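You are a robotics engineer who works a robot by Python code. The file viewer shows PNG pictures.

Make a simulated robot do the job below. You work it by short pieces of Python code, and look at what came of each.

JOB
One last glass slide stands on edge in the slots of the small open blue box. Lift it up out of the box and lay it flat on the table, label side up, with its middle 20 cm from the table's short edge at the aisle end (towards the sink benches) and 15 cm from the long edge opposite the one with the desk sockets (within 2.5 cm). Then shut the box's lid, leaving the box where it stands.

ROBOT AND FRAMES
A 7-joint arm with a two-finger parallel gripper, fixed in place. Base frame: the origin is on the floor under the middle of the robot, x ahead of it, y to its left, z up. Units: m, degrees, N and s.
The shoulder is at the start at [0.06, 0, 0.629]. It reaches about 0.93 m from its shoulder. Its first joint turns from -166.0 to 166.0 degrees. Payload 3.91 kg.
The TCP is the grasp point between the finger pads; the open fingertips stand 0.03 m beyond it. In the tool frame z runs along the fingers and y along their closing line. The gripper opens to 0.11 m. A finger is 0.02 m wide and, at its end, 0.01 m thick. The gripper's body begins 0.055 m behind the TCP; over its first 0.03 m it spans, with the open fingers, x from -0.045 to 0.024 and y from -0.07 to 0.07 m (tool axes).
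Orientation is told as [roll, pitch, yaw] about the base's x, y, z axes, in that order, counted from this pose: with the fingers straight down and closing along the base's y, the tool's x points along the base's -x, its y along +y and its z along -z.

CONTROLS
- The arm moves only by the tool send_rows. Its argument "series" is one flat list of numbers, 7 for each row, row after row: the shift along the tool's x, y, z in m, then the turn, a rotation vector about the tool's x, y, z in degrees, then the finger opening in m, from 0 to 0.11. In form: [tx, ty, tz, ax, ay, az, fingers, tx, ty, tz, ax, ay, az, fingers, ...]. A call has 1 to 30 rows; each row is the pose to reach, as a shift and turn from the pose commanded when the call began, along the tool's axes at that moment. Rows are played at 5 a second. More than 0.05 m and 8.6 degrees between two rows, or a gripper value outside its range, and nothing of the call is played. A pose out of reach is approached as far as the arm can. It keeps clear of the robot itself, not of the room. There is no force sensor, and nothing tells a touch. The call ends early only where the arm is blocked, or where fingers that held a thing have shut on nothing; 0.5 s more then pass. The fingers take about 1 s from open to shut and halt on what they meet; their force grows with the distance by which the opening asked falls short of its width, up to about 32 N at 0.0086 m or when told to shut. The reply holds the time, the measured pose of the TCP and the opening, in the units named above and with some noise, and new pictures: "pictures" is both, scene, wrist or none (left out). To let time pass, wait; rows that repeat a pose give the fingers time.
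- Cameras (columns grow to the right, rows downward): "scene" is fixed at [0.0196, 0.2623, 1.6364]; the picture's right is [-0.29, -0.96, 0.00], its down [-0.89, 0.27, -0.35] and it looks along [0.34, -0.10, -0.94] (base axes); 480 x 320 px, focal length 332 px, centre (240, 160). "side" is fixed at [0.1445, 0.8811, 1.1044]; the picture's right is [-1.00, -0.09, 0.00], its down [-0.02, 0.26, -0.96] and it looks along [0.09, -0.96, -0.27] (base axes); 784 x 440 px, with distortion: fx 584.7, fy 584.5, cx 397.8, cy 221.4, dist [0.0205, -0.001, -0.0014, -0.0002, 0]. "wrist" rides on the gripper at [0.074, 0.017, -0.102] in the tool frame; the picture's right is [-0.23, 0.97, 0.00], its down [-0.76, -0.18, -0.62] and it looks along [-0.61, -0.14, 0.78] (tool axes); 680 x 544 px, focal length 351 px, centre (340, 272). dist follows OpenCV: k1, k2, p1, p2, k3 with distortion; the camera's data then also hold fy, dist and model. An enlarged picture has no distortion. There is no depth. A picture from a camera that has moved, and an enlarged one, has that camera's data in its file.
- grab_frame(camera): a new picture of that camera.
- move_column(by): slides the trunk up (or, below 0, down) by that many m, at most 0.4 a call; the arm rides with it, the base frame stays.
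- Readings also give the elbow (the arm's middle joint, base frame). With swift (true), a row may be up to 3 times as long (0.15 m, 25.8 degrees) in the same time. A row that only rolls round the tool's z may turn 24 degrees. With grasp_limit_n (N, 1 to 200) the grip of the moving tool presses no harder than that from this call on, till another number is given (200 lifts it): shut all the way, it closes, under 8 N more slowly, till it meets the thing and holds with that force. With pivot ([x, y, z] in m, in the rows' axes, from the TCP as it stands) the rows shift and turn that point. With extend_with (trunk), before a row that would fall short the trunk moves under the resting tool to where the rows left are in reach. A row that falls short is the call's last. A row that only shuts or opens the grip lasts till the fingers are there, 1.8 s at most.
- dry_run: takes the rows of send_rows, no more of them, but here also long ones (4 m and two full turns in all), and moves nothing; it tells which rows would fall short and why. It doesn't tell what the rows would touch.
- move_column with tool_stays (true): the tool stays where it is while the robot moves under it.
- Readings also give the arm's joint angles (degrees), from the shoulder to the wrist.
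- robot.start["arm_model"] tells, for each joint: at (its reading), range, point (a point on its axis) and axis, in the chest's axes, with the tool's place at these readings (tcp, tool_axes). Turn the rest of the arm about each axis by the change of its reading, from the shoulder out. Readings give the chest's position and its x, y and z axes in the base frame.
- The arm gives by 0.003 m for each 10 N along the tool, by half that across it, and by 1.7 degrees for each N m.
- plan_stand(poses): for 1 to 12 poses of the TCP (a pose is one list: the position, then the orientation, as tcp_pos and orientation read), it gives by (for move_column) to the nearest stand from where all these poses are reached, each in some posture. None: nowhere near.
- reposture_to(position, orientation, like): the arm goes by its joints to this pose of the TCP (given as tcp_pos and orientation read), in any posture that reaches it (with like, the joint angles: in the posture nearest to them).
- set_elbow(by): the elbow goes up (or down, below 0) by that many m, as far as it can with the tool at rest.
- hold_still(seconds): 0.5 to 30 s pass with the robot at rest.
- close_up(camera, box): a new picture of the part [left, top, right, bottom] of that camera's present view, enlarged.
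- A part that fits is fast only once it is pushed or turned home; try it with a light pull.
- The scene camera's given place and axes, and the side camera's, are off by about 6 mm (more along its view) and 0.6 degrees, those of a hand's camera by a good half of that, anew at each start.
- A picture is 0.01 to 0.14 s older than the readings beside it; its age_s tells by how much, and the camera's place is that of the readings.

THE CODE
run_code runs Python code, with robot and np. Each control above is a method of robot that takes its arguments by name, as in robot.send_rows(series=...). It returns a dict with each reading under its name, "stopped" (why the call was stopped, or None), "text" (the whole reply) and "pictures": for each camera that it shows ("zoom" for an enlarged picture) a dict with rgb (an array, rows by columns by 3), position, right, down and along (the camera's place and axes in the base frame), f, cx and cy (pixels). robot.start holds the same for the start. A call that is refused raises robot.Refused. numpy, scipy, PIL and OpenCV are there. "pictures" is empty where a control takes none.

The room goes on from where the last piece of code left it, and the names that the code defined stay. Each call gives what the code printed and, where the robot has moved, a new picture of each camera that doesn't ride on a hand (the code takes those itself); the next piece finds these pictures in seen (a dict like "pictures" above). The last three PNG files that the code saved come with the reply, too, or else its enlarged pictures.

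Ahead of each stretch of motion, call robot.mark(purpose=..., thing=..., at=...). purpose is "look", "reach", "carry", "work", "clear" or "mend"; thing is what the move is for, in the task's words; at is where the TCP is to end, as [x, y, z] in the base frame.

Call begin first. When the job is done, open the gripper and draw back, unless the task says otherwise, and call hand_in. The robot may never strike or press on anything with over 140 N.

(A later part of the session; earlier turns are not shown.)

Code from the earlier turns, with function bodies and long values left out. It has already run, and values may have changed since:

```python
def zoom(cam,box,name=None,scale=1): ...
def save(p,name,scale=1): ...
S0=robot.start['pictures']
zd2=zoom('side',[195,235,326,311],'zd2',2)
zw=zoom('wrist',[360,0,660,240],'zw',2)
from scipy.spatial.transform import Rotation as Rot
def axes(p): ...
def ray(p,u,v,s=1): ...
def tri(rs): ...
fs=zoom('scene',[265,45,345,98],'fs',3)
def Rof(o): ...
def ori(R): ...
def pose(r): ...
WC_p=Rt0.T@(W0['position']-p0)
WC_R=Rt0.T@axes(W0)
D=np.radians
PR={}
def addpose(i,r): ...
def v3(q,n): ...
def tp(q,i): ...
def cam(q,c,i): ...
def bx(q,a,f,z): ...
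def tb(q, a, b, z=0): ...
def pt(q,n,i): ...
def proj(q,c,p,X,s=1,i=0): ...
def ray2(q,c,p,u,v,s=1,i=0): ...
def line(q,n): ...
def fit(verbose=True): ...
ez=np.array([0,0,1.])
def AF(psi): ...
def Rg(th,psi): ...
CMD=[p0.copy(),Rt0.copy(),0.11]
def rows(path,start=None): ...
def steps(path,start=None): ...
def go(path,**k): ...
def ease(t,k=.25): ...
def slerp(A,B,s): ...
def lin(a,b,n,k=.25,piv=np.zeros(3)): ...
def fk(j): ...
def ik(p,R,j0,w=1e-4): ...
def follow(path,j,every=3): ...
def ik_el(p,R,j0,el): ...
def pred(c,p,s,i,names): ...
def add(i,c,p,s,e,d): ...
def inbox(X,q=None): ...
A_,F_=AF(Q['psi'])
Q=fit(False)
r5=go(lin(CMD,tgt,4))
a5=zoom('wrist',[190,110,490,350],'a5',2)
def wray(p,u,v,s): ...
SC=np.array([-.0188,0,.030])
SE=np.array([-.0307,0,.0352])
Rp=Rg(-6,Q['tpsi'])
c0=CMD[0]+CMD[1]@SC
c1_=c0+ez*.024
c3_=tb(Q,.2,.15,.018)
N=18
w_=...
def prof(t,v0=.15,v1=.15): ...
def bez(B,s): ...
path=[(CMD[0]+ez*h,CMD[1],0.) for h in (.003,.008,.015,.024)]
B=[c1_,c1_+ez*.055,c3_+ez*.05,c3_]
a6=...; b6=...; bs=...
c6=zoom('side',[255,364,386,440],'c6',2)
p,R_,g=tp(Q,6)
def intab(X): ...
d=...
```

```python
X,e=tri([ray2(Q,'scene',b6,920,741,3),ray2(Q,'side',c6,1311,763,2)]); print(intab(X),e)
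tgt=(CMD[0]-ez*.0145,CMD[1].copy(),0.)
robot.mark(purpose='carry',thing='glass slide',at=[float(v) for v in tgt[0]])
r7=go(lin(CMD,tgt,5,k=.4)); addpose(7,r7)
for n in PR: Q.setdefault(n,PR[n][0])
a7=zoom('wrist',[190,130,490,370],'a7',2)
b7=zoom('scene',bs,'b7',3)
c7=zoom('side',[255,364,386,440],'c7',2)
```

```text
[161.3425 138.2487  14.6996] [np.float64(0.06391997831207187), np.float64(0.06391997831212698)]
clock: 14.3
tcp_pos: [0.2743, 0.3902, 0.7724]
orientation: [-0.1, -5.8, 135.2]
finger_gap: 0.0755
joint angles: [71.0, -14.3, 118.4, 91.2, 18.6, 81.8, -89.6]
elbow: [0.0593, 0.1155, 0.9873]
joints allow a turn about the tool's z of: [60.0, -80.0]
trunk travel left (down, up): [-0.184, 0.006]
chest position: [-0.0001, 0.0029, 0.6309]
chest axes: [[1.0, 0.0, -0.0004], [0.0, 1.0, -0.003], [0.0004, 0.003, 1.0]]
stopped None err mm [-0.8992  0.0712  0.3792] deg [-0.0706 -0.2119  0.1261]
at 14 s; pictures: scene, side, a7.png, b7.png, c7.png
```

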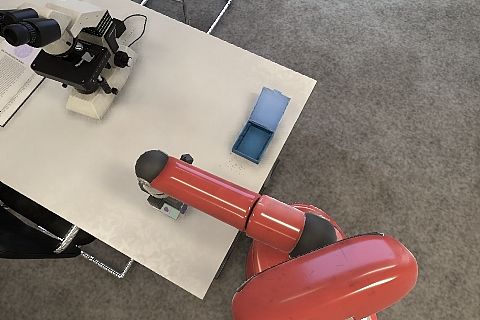

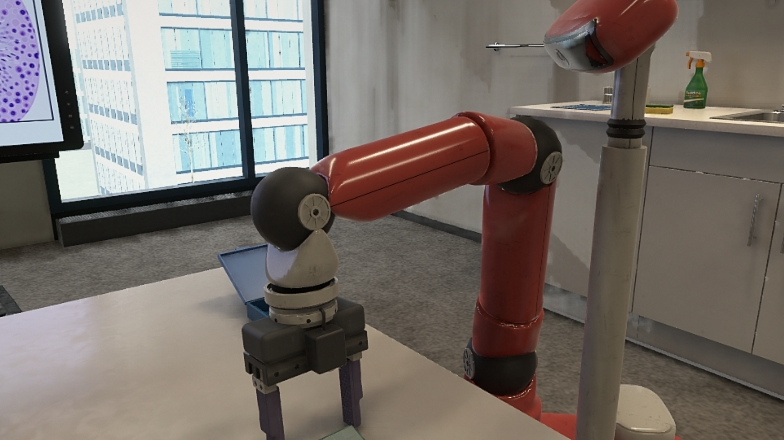

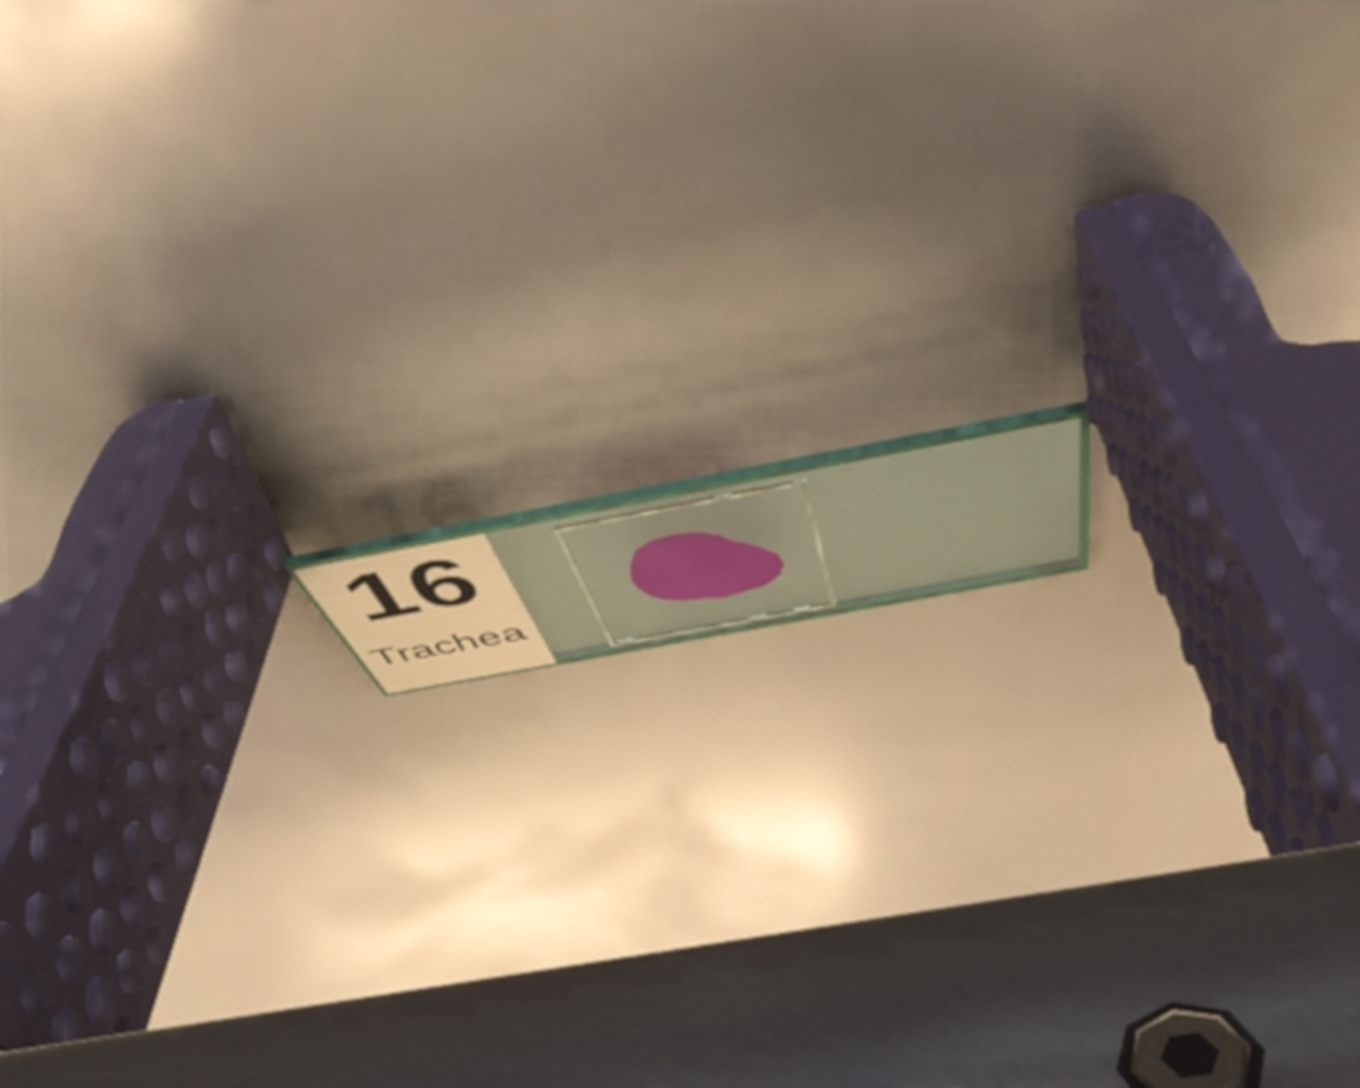

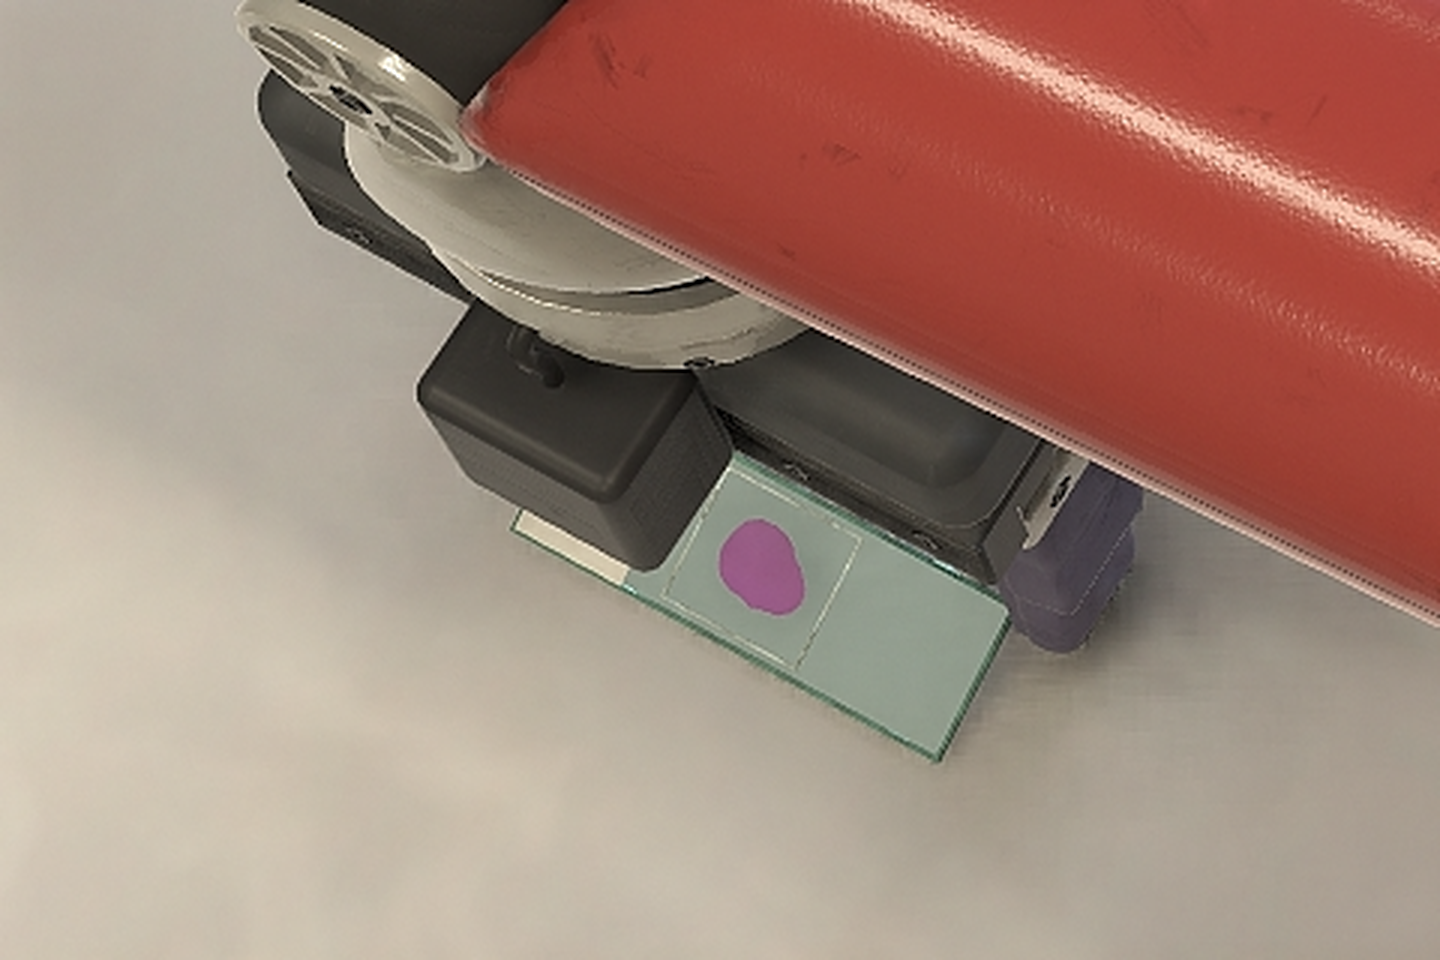

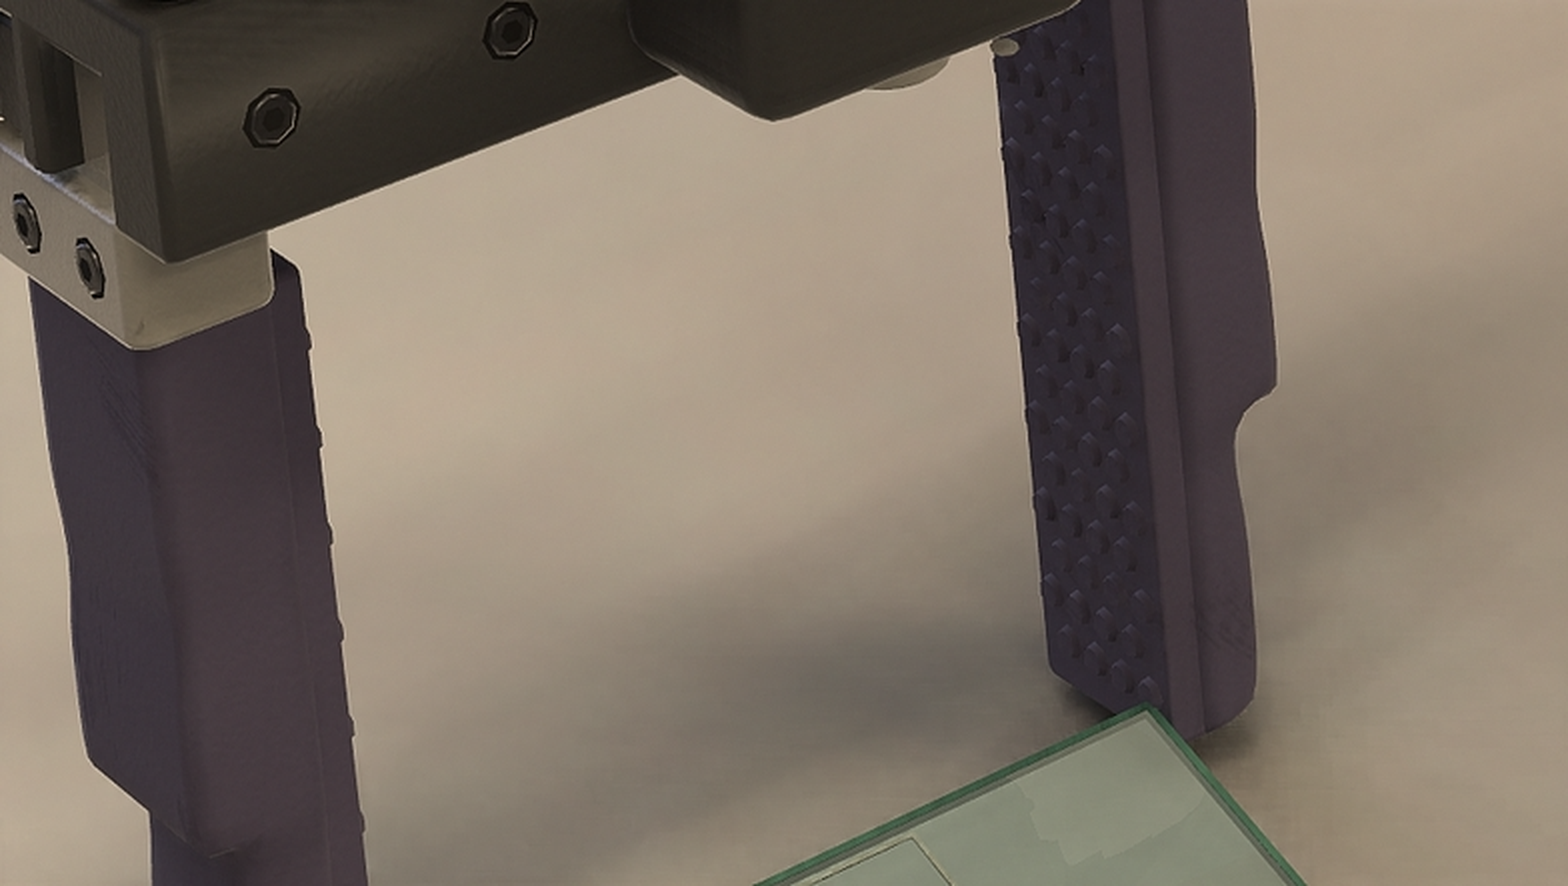

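```python
tgt=(CMD[0]+ez*.03,CMD[1].copy(),.09)
robot.mark(purpose='clear',thing='glass slide',at=[float(v) for v in tgt[0]])
op=(CMD[0].copy(),CMD[1].copy(),.09)
r8=go([op,op]+lin(op,tgt,4,k=.4)); addpose(8,r8)
for n in PR: Q.setdefault(n,PR[n][0])
a8=zoom('wrist',[190,130,490,370],'a8',2)
b8=zoom('scene',bs,'b8',3)
for nm,rs in {'tabL':[ray2(Q,'scene',fs,163,795,3),ray2(Q,'side',zd2,495,156,2),ray2(Q,'wrist',zw,333,1003,2)],
 'tabR':[ray2(Q,'scene',fs,298,855,3),ray2(Q,'side',zd2,648,124,2),ray2(Q,'wrist',zw,229,944,2)]}.items():
    X,e=tri(rs); print(nm,inbox(X),np.round(e,2))
def onplane(rr,a):
    o,d=rr; return inbox(o+d*((bx(Q,a,0,0)-o)@A_)/(d@A_))
for u,v in ((290,219),(281,258),(610,783),(602,818)): print(onplane(ray2(Q,'side',zd2,u,v,2),.0425))
print(onplane(ray2(Q,'side',zd2,487,170,2),.012))
```

```text
clock: 16.2
tcp_pos: [0.2755, 0.3887, 0.8022]
orientation: [0.0, -5.8, 135.2]
finger_gap: 0.0897
joint angles: [72.5, -13.6, 119.7, 86.4, 17.7, 86.5, -88.3]
elbow: [0.0603, 0.1119, 0.9877]
joints allow a turn about the tool's z of: [60.0, -90.0]
trunk travel left (down, up): [-0.184, 0.006]
chest position: [0.0, 0.0029, 0.6307]
chest axes: [[1.0, 0.0, -0.0004], [0.0, 1.0, -0.003], [0.0004, 0.003, 1.0]]
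stopped None err mm [ 0.3008 -1.4288  0.1792] deg [-0.1411 -0.1417  0.1364]
tabL [  11.5025 -147.9688   76.5704] [0.33 0.31 0.08]
tabR [ -11.9498 -148.9518   75.7518] [0.27 0.27 0.41]
[  42.5206 -143.279    75.206 ]
[  42.5213 -147.6003   68.5617]
[ 42.5079 -54.61    23.4551]
[ 42.5083 -57.8291  17.6071]
[  12.0215 -149.1549   74.2051]
at 16 s; pictures: scene, side, a8.png, b8.png
```

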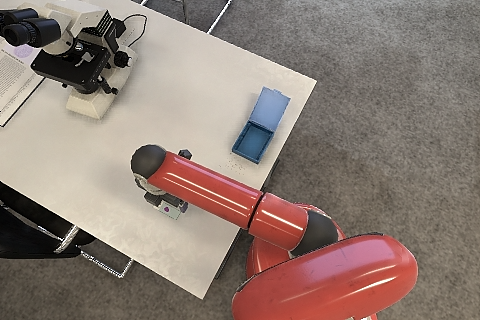

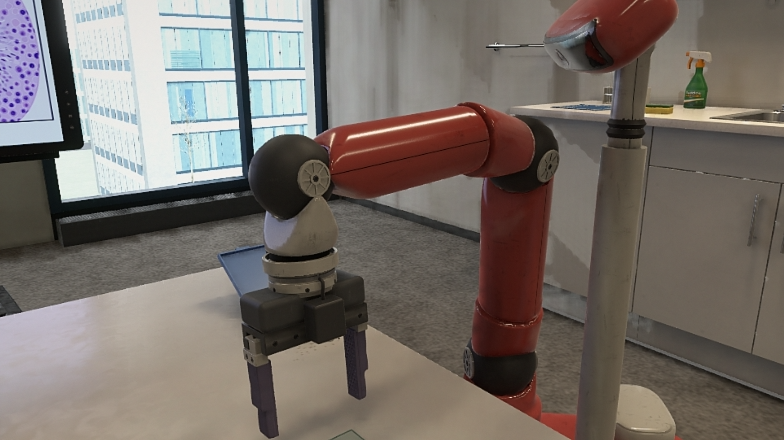

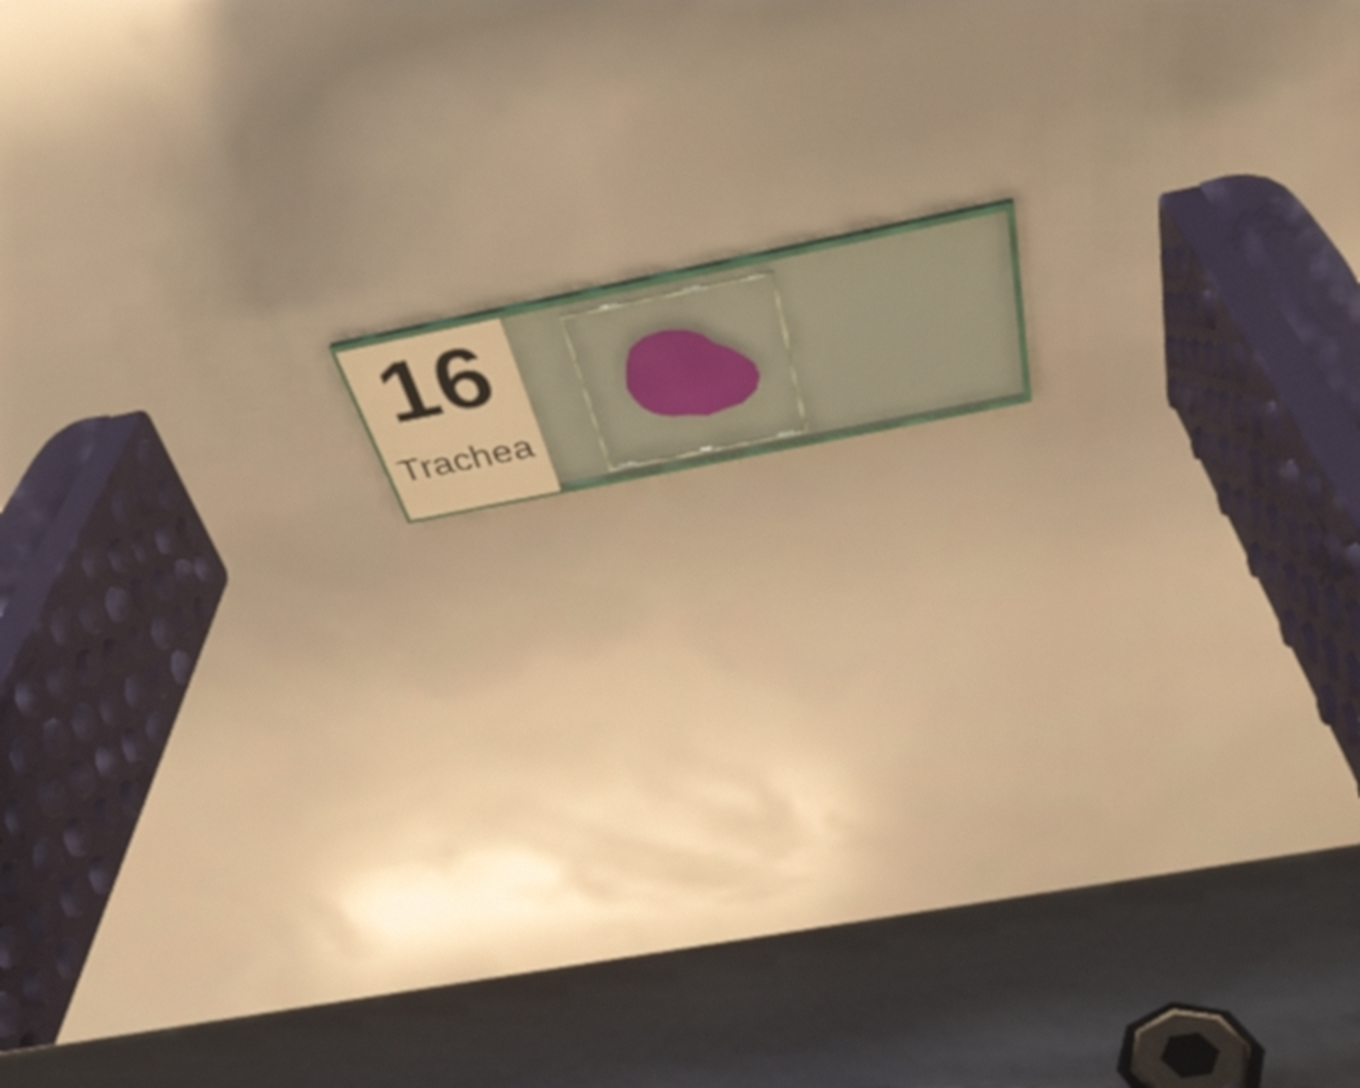

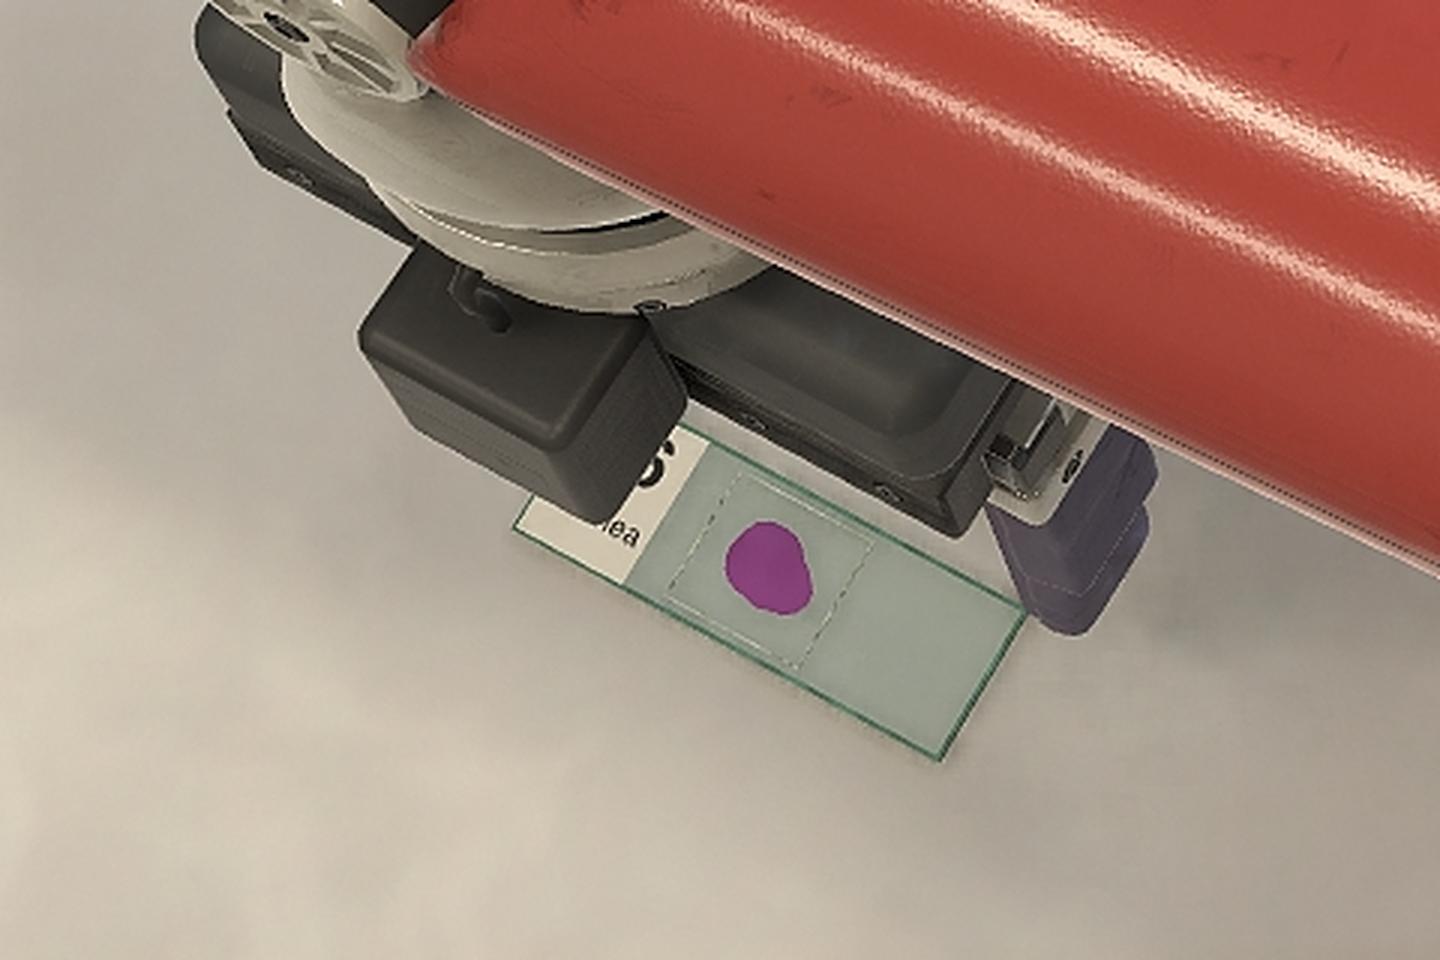

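```python
def ontab(rr,h=.001):
    o,d=rr; return o+d*(Q['zt']+h-o[2])/d[2]
cs=[intab(ontab(ray2(Q,'scene',b8,u,v,3))) for u,v in ((512,528),(940,762),(1028,612))]; print(cs,(cs[0]+cs[2])/2)
H=np.array([-.053,.0235])
def lidp(b,r,n): b=D(b); return H+r*np.array([np.cos(b),np.sin(b)])+n*np.array([-np.sin(b),np.cos(b)])
def Rl(gm):
    z=F_*np.sin(D(gm))-ez*np.cos(D(gm)); x=-A_; return np.array([x,np.cross(z,x),z]).T
def lidpose(b,off=0.,up=0.):
    gm=np.interp(b,[0,100,150],[-28,3,15]); g=float(np.interp(b,[0,112,140,150],[.028,.028,.044,.044])); d=np.interp(b,[0,95,150],[.0125,.0125,.018])
    ty=np.array([np.cos(D(gm)),np.sin(D(gm))]); tz=np.array([np.sin(D(gm)),-np.cos(D(gm))])
    C=lidp(b,.1045,.0082);T=lidp(b,.1095,.0045)
    if gm-(b-90)<0: E=C+tz*d+ty*min(0,(T-C)@ty)
    else: E=lidp(b,.1045-d,.0082)
    E=E-ty*off-tz*up
    R=Rl(gm); return (bx(Q,0,E[0],E[1])-R@np.array([0,-g/2,Q['fz']]),R,g)
ins=lidpose(150,.006)
TIP=np.array([0,0,Q['fz']])
t0=CMD[0]+CMD[1]@TIP; t3=lidpose(150,.006,.028); t3=t3[0]+t3[1]@TIP
B=[t0,t0+ez*.07-F_*.03,t3-ins[1][:,2]*.05+F_*.02,t3]
pathA=[]
N=20
for i in range(1,N+1):
    s=prof(i/N,.3,.9); s2=min(1,s/.92); s2=3*s2*s2-2*s2**3; R_=slerp(CMD[1],ins[1],s2); pathA.append((bez(B,s)-R_@TIP,R_,float(np.interp(i,[2,13],[.09,.044]))))
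pathA+=[lidpose(150,.006,u) for u in (.018,.009,.003,0)]
print(steps(pathA))
for p,R_,g in pathA[9:]: print(inbox(p+R_@[0,-g/2-.01,.029]),inbox(p+R_@[0,-g/2,.029]),inbox(p+R_@[0,g/2,.029]))
arc=[lidpose(b) for b in (130,110,90,60,30,0)]
print(robot.dry_run(series=rows(pathA+arc))['text'])
follow(pathA+arc,np.array(r8['joint angles']),2)
```

```text
[array([236.602 , 137.7619,   1.    ]), array([160.6904, 137.933 ,   1.    ]), array([160.8811, 163.341 ,   1.    ])] [198.7416 150.5515   1.    ]
(np.float64(0.03408904710209913), np.float64(8.197029981110528))
[94.6094 53.0181 93.2788] [87.5089 59.8966 94.7851] [ 47.3585  98.7912 103.3027]
[79.2129 19.2491 96.2167] [73.1846 27.0314 97.9761] [ 41.6184  67.7824 107.189 ]
[ 64.034  -13.1289  98.2332] [ 59.1642  -4.6236 100.2191] [ 35.7005  36.3568 109.7873]
[ 49.6048 -43.4625  99.3022] [ 45.9087 -34.4293 101.4795] [ 29.6461   5.3167 111.0599]
[ 36.9494 -73.144   98.8906] [ 34.3677 -63.7681 101.2204] [ 23.0085 -22.5142 111.4715]
[ 25.6254 -99.547   97.3963] [ 24.0195 -89.9837  99.8387] [ 16.9536 -47.9054 110.5851]
[  16.1023 -122.0354   94.8292] [  15.2713 -112.3936   97.348 ] [ 11.615  -69.9694 108.4306]
[   8.6787 -140.2789   91.1997] [   8.3828 -130.6179   93.7647] [  7.0809 -88.1099 105.0507]
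[   3.5955 -153.9797   86.5233] [   3.5669 -144.3199   89.1094] [   3.4411 -101.8169  100.4883]
[   0.8938 -162.8427   80.8147] [   0.8924 -153.1835   83.4029] [   0.8863 -110.6827   94.7909]
[   0.0014 -166.5645   74.0555] [   0.     -156.9052   76.6436] [  -0.0061 -114.4045   88.0317]
[   0.0014 -163.9763   64.3962] [   0.     -154.3171   66.9844] [  -0.0061 -111.8163   78.3724]
[   0.0014 -161.6469   55.7029] [   0.     -151.9877   58.2911] [  -0.0061 -109.4869   69.6791]
[   0.0014 -160.094    49.9073] [   0.     -150.4348   52.4955] [  -0.0061 -107.934    63.8835]
[   0.0014 -159.3176   47.0095] [   0.     -149.6583   49.5977] [  -0.0061 -107.1576   60.9858]
every row is in reach
1 [ 73. -14. 120.  85.  18.  87. -88.] 0.0 elbow [0.06  0.115 0.988] wrist [0.292 0.373 1.01 ]
3 [ 74. -14. 119.  84.  18.  89. -87.] 0.0 elbow [0.063 0.111 0.99 ] wrist [0.3   0.363 1.022]
5 [ 75. -12. 117.  83.  17.  92. -84.] 0.0 elbow [0.069 0.099 0.993] wrist [0.318 0.337 1.039]
7 [ 77.  -9. 113.  83.  16.  96. -77.] 0.0 elbow [0.077 0.08  0.997] wrist [0.349 0.29  1.054]
9 [ 80.  -7. 108.  83.  16.  99. -69.] 0.0 elbow [0.086 0.065 1.   ] wrist [0.384 0.232 1.066]
11 [ 88.  -9. 103.  82.  18. 103. -65.] 0.0 elbow [0.095 0.068 0.998] wrist [0.42  0.168 1.073]
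13 [102. -13. 101.  79.  22. 107. -63.] 0.0001 elbow [0.116 0.085 0.992] wrist [0.453 0.104 1.075]
15 [116. -19. 102.  77.  26. 111. -63.] 0.0001 elbow [0.149 0.097 0.982] wrist [0.481 0.048 1.073]
17 [126. -22. 103.  74.  29. 113. -63.] 0.0 elbow [0.179 0.1   0.973] wrist [0.501 0.007 1.066]
19 [131. -24. 104.  74.  30. 113. -65.] 0.0 elbow [0.195 0.098 0.967] wrist [ 0.512 -0.014  1.056]
21 [130. -24. 103.  77.  30. 110. -66.] 0.0 elbow [0.192 0.1   0.968] wrist [ 0.512 -0.016  1.039]
23 [128. -24. 103.  81.  29. 107. -66.] 0.0 elbow [0.186 0.103 0.969] wrist [ 0.51  -0.013  1.025]
25 [115. -20.  96.  81.  25. 106. -61.] 0.0001 elbow [0.15  0.102 0.981] wrist [0.479 0.018 1.057]
27 [ 86. -25.  69.  85.  24. 103. -58.] 0.0001 elbow [0.085 0.146 0.976] wrist [0.408 0.088 1.09 ]
29 [ 65. -47.  51. 103.  26.  91. -59.] 0.0001 elbow [-0.022  0.244  0.904] wrist [0.297 0.199 1.035]
30 [ 60. -57.  52. 113.  28.  82. -58.] 0.0001 elbow [-0.063  0.276  0.854] wrist [0.261 0.235 0.973]
at 16 s; pictures: scene, side
```

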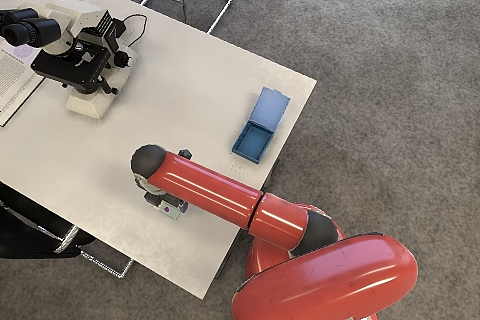

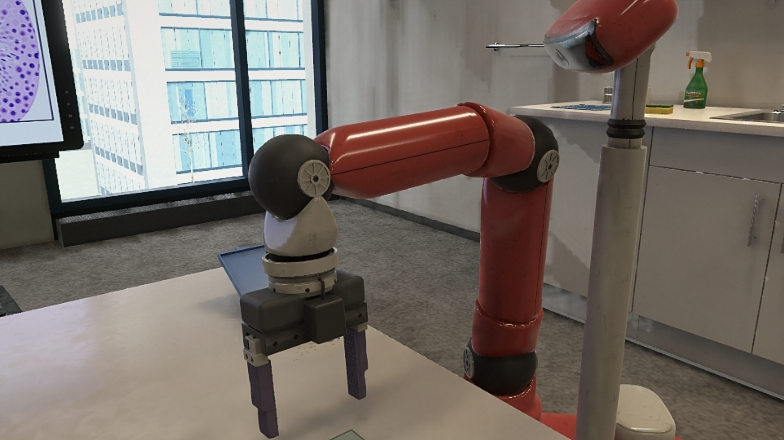

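```python
t3=lidpose(150,.006,.036); t3=t3[0]+t3[1]@TIP
B=[t0,t0+ez*.07-F_*.03,t3-ins[1][:,2]*.055+F_*.02,t3]
pathA=[]
for i in range(1,N+1):
    s=prof(i/N,.3,.9); s2=min(1,s/.97); s2=3*s2*s2-2*s2**3; R_=slerp(CMD[1],ins[1],s2); pathA.append((bez(B,s)-R_@TIP,R_,float(np.interp(i,[2,13],[.09,.044]))))
pathA+=[lidpose(150,.006,u) for u in (.026,.016,.008,.0025,0)]
d=robot.dry_run(series=rows(pathA))['text']; print(d,steps(pathA))
if d.startswith('every'):
    robot.mark(purpose='reach',thing="box's lid",at=[float(v) for v in ins[0]])
    r9=go(pathA,grasp_limit_n=200); addpose(9,r9)
    for n in PR: Q.setdefault(n,PR[n][0])
    a9=zoom('wrist',[140,60,600,428],'a9',1.5)
    c9=zoom('side',[160,205,410,350],'c9',2)
```

```text
every row is in reach (np.float64(0.03437776843573832), np.float64(7.800639893256773))
clock: 22.2
tcp_pos: [0.4715, 0.0258, 0.8234]
orientation: [15.0, -0.2, 45.2]
finger_gap: 0.0441
joint angles: [126.4, -24.4, 100.5, 81.4, 30.1, 107.3, -67.4]
elbow: [0.1863, 0.11, 0.9671]
joints allow a turn about the tool's z of: [250.0, -120.0]
trunk travel left (down, up): [-0.184, 0.006]
chest position: [0.0015, 0.0012, 0.6292]
chest axes: [[1.0, 0.0, -0.0019], [0.0, 1.0, -0.0017], [0.0019, 0.0017, 1.0]]
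stopped None err mm [ 0.1838  0.6748 -0.5539] deg [ 0.1418 -0.1411  0.1281]
at 22 s; pictures: scene, side, a9.png, c9.png
```

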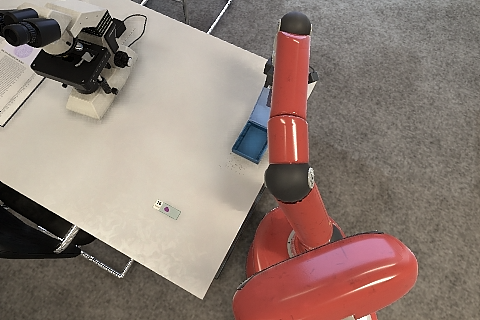

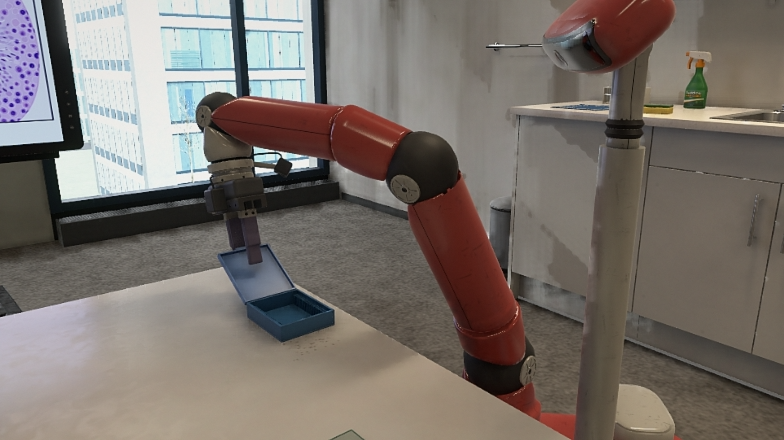

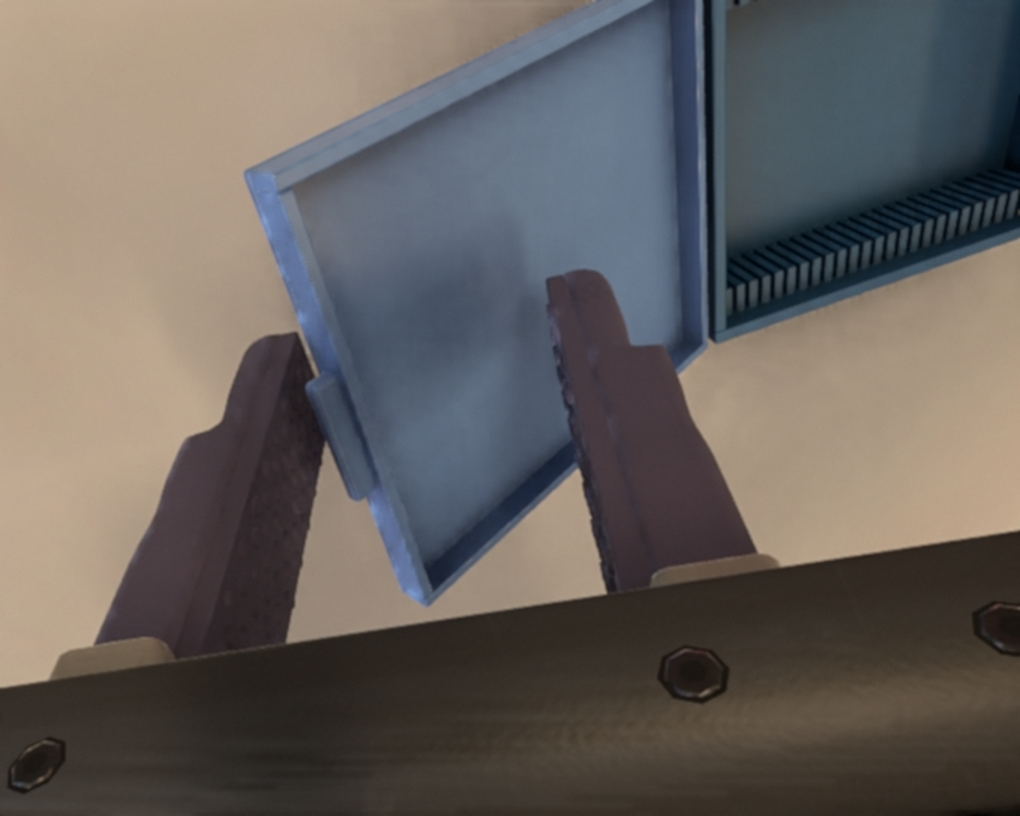

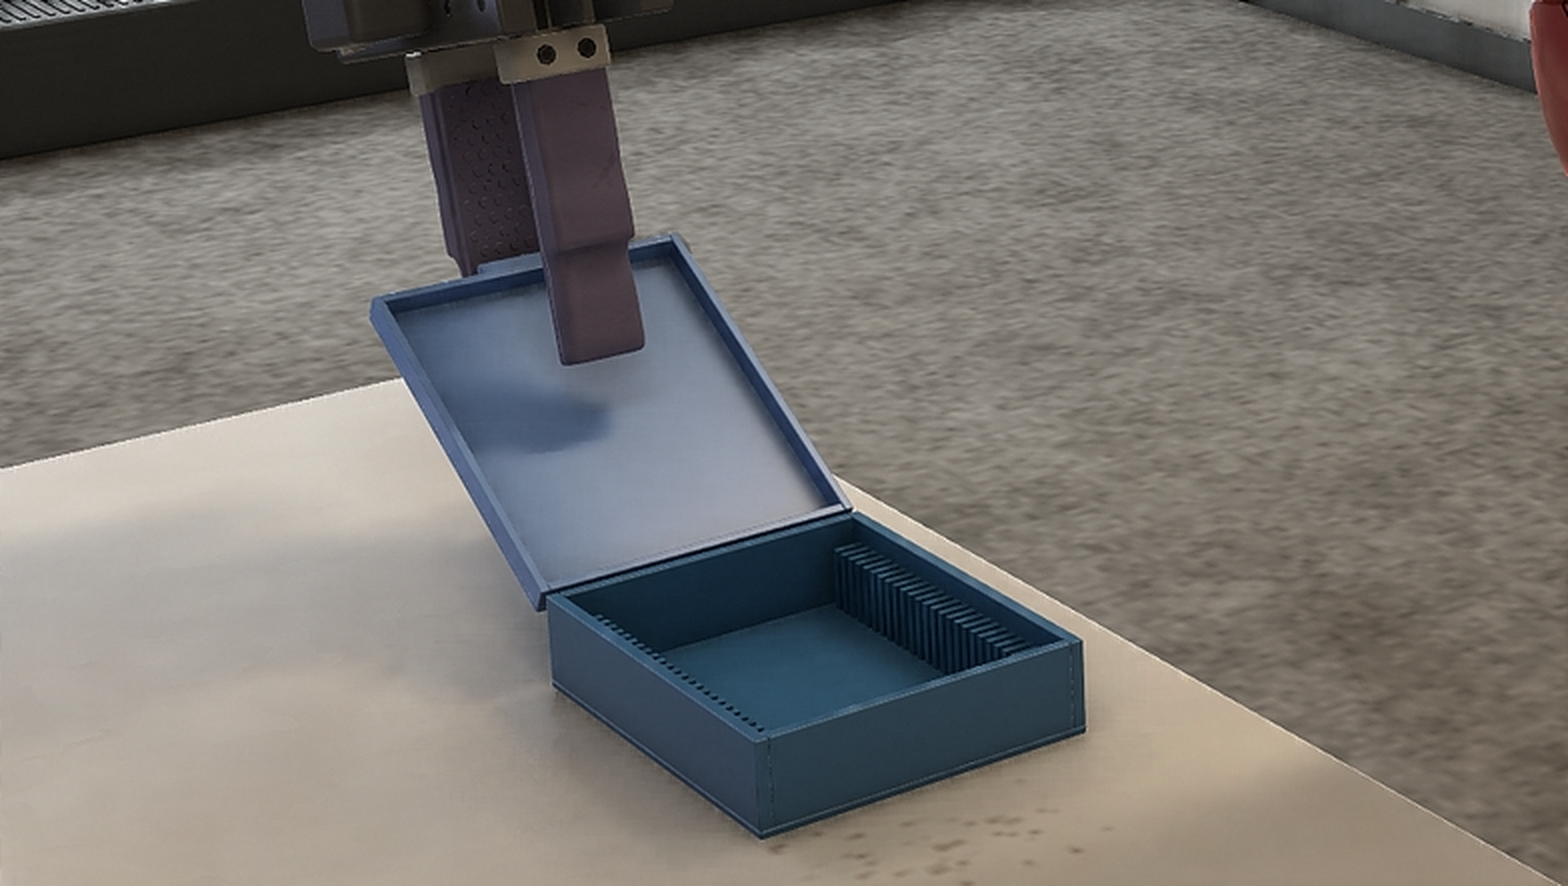

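```python
GM=[-28,3,15]
def lidpose(b,off=0.,up=0.):
    gm=np.interp(b,[0,100,150],GM); g=float(np.interp(b,[0,112,140,150],[.028,.028,.044,.044])); d=np.interp(b,[0,95,150],[.0125,.0125,.018])
    ty=np.array([np.cos(D(gm)),np.sin(D(gm))]); tz=np.array([np.sin(D(gm)),-np.cos(D(gm))])
    C=lidp(b,.1045,.0082);T=lidp(b,.1095,.0045)
    if gm-(b-90)<0: E=C+tz*d+ty*min(0,(T-C)@ty)
    else: E=lidp(b,.1045-d,.0082)
    E=E-ty*off-tz*up
    R=Rl(gm); return (bx(Q,0,E[0],E[1])-R@np.array([0,-g/2,Q['fz']]),R,g)
def clear(j):
    pts=fk(j)[2]; S=[pts[1]+(pts[3]-pts[1])*t for t in np.linspace(0,1,20)]+[pts[3]+(pts[5]-pts[3])*t for t in np.linspace(0,1,20)]
    dt=min(np.hypot(max(0,-intab(X)[0]),max(0,intab(X)[2],-intab(X)[2]-40)) for X in S); dp=min(np.hypot(X[0]+.06,X[1]-.15) for X in S)*1000
    return round(dt),round(dp)
for ge in (-28,-18,-10):
    GM[0]=ge; j=np.array(r9['joint angles']); arc=[lidpose(b) for b in np.linspace(150,0,21)]
    print(ge,robot.dry_run(series=rows(arc))['text'])
    for i,(p,R_,g) in enumerate(arc):
        j,e=ik(p,R_,j)
        if i%4==0: print(np.round(j),fk(j)[2][3],clear(j))
```

```text
-28 every row is in reach
[125. -24. 100.  82.  30. 107. -67.] [0.1821 0.1089 0.9689] (157, 192)
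[108. -20.  90.  81.  24. 106. -60.] [0.1367 0.1085 0.9821] (175, 185)
[ 85. -24.  69.  85.  23. 103. -57.] [0.0841 0.1428 0.9772] (180, 143)
[ 72. -35.  56.  93.  25.  98. -58.] [0.0288 0.1972 0.9487] (176, 95)
[ 64. -46.  51. 103.  26.  91. -58.] [-0.024   0.2405  0.9065] (170, 64)
[ 60. -56.  52. 113.  27.  81. -57.] [-0.0649  0.2724  0.8571] (161, 47)
-18 every row is in reach
[125. -24. 100.  82.  30. 107. -67.] [0.1821 0.1089 0.9689] (157, 192)
[108. -20.  90.  81.  24. 106. -60.] [0.1367 0.1085 0.9821] (175, 185)
[ 86. -23.  70.  84.  23. 104. -57.] [0.0865 0.1393 0.9785] (181, 146)
[ 73. -33.  58.  92.  25. 101. -58.] [0.0384 0.1858 0.9563] (178, 102)
[ 66. -42.  53. 101.  27.  95. -58.] [-0.0077  0.2243  0.9242] (174, 72)
[ 61. -50.  53. 110.  29.  87. -57.] [-0.0426  0.2528  0.8887] (169, 55)
-10 every row is in reach
[125. -24. 100.  82.  30. 107. -67.] [0.1821 0.1089 0.9689] (157, 192)
[108. -20.  90.  81.  24. 106. -60.] [0.1367 0.1085 0.9821] (175, 185)
[ 87. -23.  71.  84.  23. 104. -57.] [0.0885 0.1365 0.9794] (181, 148)
[ 75. -31.  60.  90.  26. 103. -57.] [0.0461 0.1764 0.9619] (179, 108)
[ 67. -38.  55.  99.  28.  98. -57.] [0.0057 0.2106 0.9368] (177, 79)
[ 63. -45.  54. 108.  30.  91. -58.] [-0.0235  0.2355  0.911 ] (173, 63)
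at 22 s; pictures: scene, side
```

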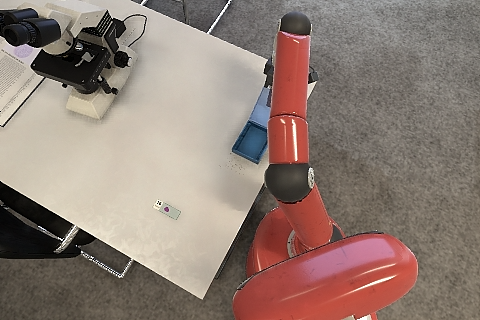

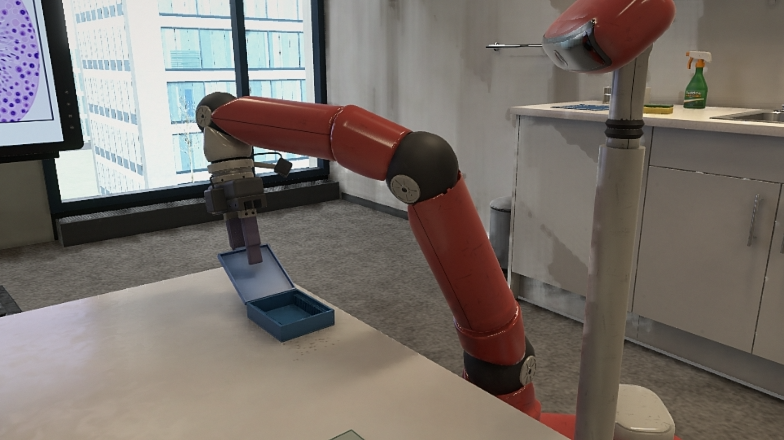

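```python
GM[0]=-20
endp=lidpose(0)
robot.mark(purpose='work',thing="box's lid",at=[float(v) for v in endp[0]])
path=[lidpose(150,.003),lidpose(149,.0005)]+[lidpose(b) for b in (146,142,137,131,125,119,114,111)]
r10=go(path); addpose(10,r10)
for n in PR: Q.setdefault(n,PR[n][0])
a10=zoom('wrist',[140,60,600,428],'a10',1.5)
c10=zoom('side',[160,205,410,350],'c10',2)
```

```text
clock: 24.6
tcp_pos: [0.4359, 0.061, 0.8757]
orientation: [5.7, -0.1, 45.0]
finger_gap: 0.029
joint angles: [101.1, -17.0, 87.1, 81.0, 20.7, 103.9, -55.4]
elbow: [0.1165, 0.1002, 0.9891]
joints allow a turn about the tool's z of: [240.0, -130.0]
trunk travel left (down, up): [-0.184, 0.006]
chest position: [0.0011, 0.0014, 0.6295]
chest axes: [[1.0, 0.0, -0.0013], [0.0, 1.0, -0.0019], [0.0013, 0.0019, 1.0]]
stopped None err mm [0.1649 0.3721 0.595 ] deg [ 0.1132 -0.0282 -0.0719]
at 25 s; pictures: scene, side, a10.png, c10.png
```

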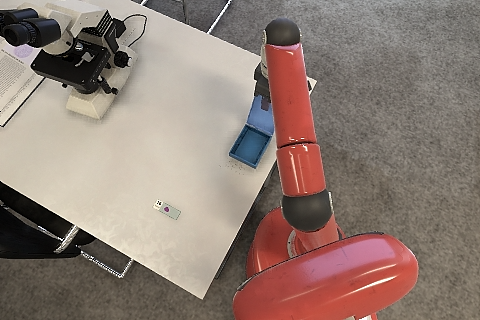

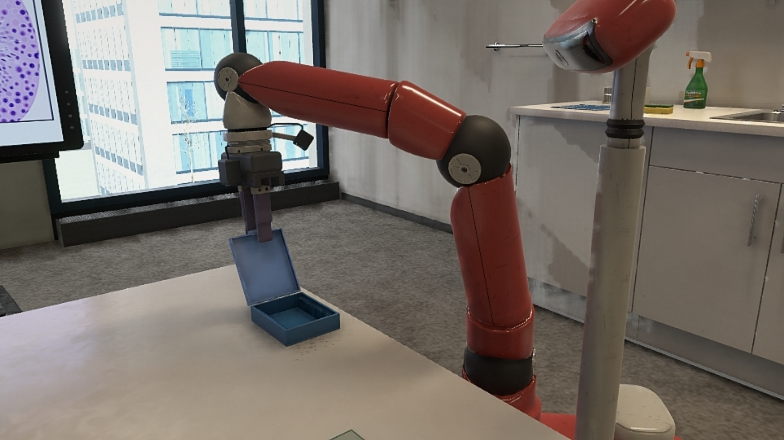

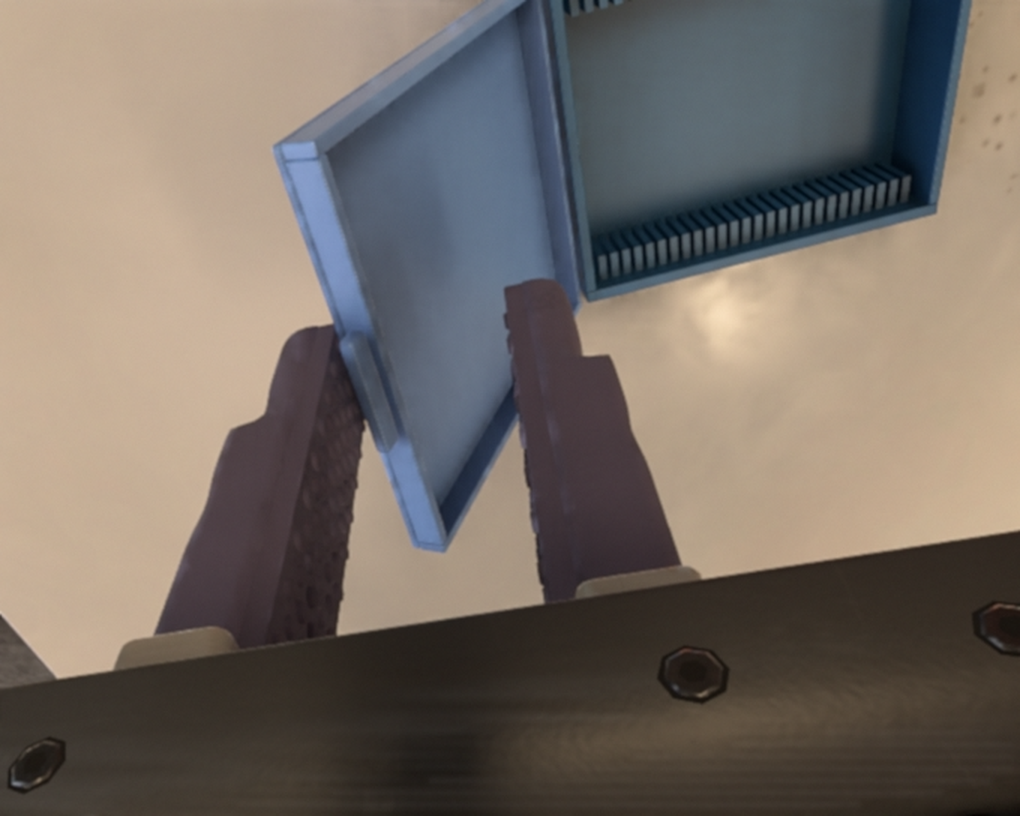

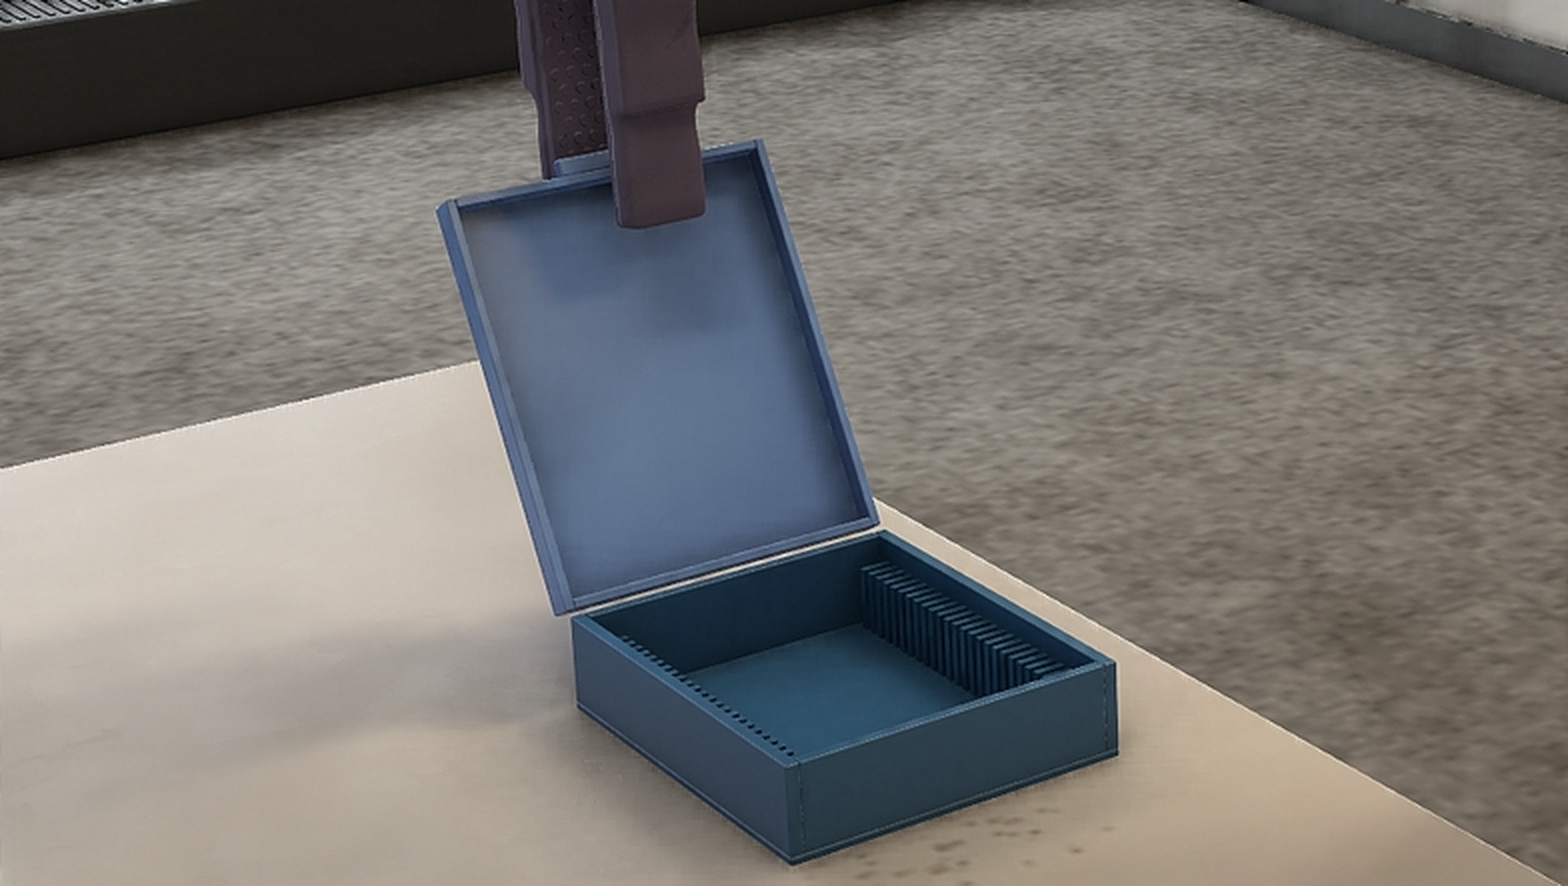

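```python
for nm,(u,v),h in (('FLb',(792,866),0),('FRb',(1119,755),0),('BLb',(578,709),0),('FL',(785,767),.0237),('FR',(1116,662),.0237),('BL',(572,618),.0237),('BR',(886,530),.0237)):
    print(nm,inbox(ontab(ray2(Q,'side',c10,u,v,2),h)))
for nm,(u,v),h in (('FLb',(762,839),0),('FRb',(1086,732),0),('BLb',(553,687),0)):
    print('before',nm,inbox(ontab(ray2(Q,'side',c9,u,v,2),h)))
for u,v in ((448,201),(437,210),(567,612),(556,616)): print(onplane(ray2(Q,'side',c10,u,v,2),.0425))
print(onplane(ray2(Q,'side',c10,763,139,2),-.0425))
p,R_,g=tp(Q,10)
for u,v in ((274,146),(316,143)): print('wrist',onplane(ray2(Q,'wrist',a10,u,v,1.5,10),-.0425))
print('tips',inbox(p+R_@[0,-g/2,.0291]),inbox(p+R_@[0,g/2,.0291]))
c10b=zoom('side',[200,215,331,289],'c10b',2)
c10c=zoom('side',[225,278,356,352],'c10c',2)
b10=zoom('scene',[200,90,320,170],'b10',3)
```

```text
FLb [43.053  65.7472  0.    ]
FRb [-42.2323  65.5793   0.    ]
BLb [ 43.4283 -36.9743   0.    ]
FL [43.4805 65.9262 23.7   ]
FR [-41.7745  66.1638  23.7   ]
BL [ 43.5595 -36.3159  23.7   ]
BR [-41.6344 -36.5879  23.7   ]
before FLb [41.955  50.3648  0.    ]
before FRb [-43.0901  50.4986   0.    ]
before BLb [ 42.5562 -52.2387   0.    ]
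[ 42.5132 -91.8409 113.4058]
[ 42.5142 -98.908  109.4412]
[ 42.5059 -41.2163  23.2855]
[ 42.5069 -47.5943  20.0995]
[-42.4868 -91.6957 113.4181]
wrist [-42.4861 -96.7805 111.9612]
wrist [-42.487  -90.1759 116.7613]
tips [  0.4185 -97.0418 104.6535] [  0.4456 -68.1853 107.5338]
at 25 s; pictures: c10b.png, c10c.png, b10.png
```

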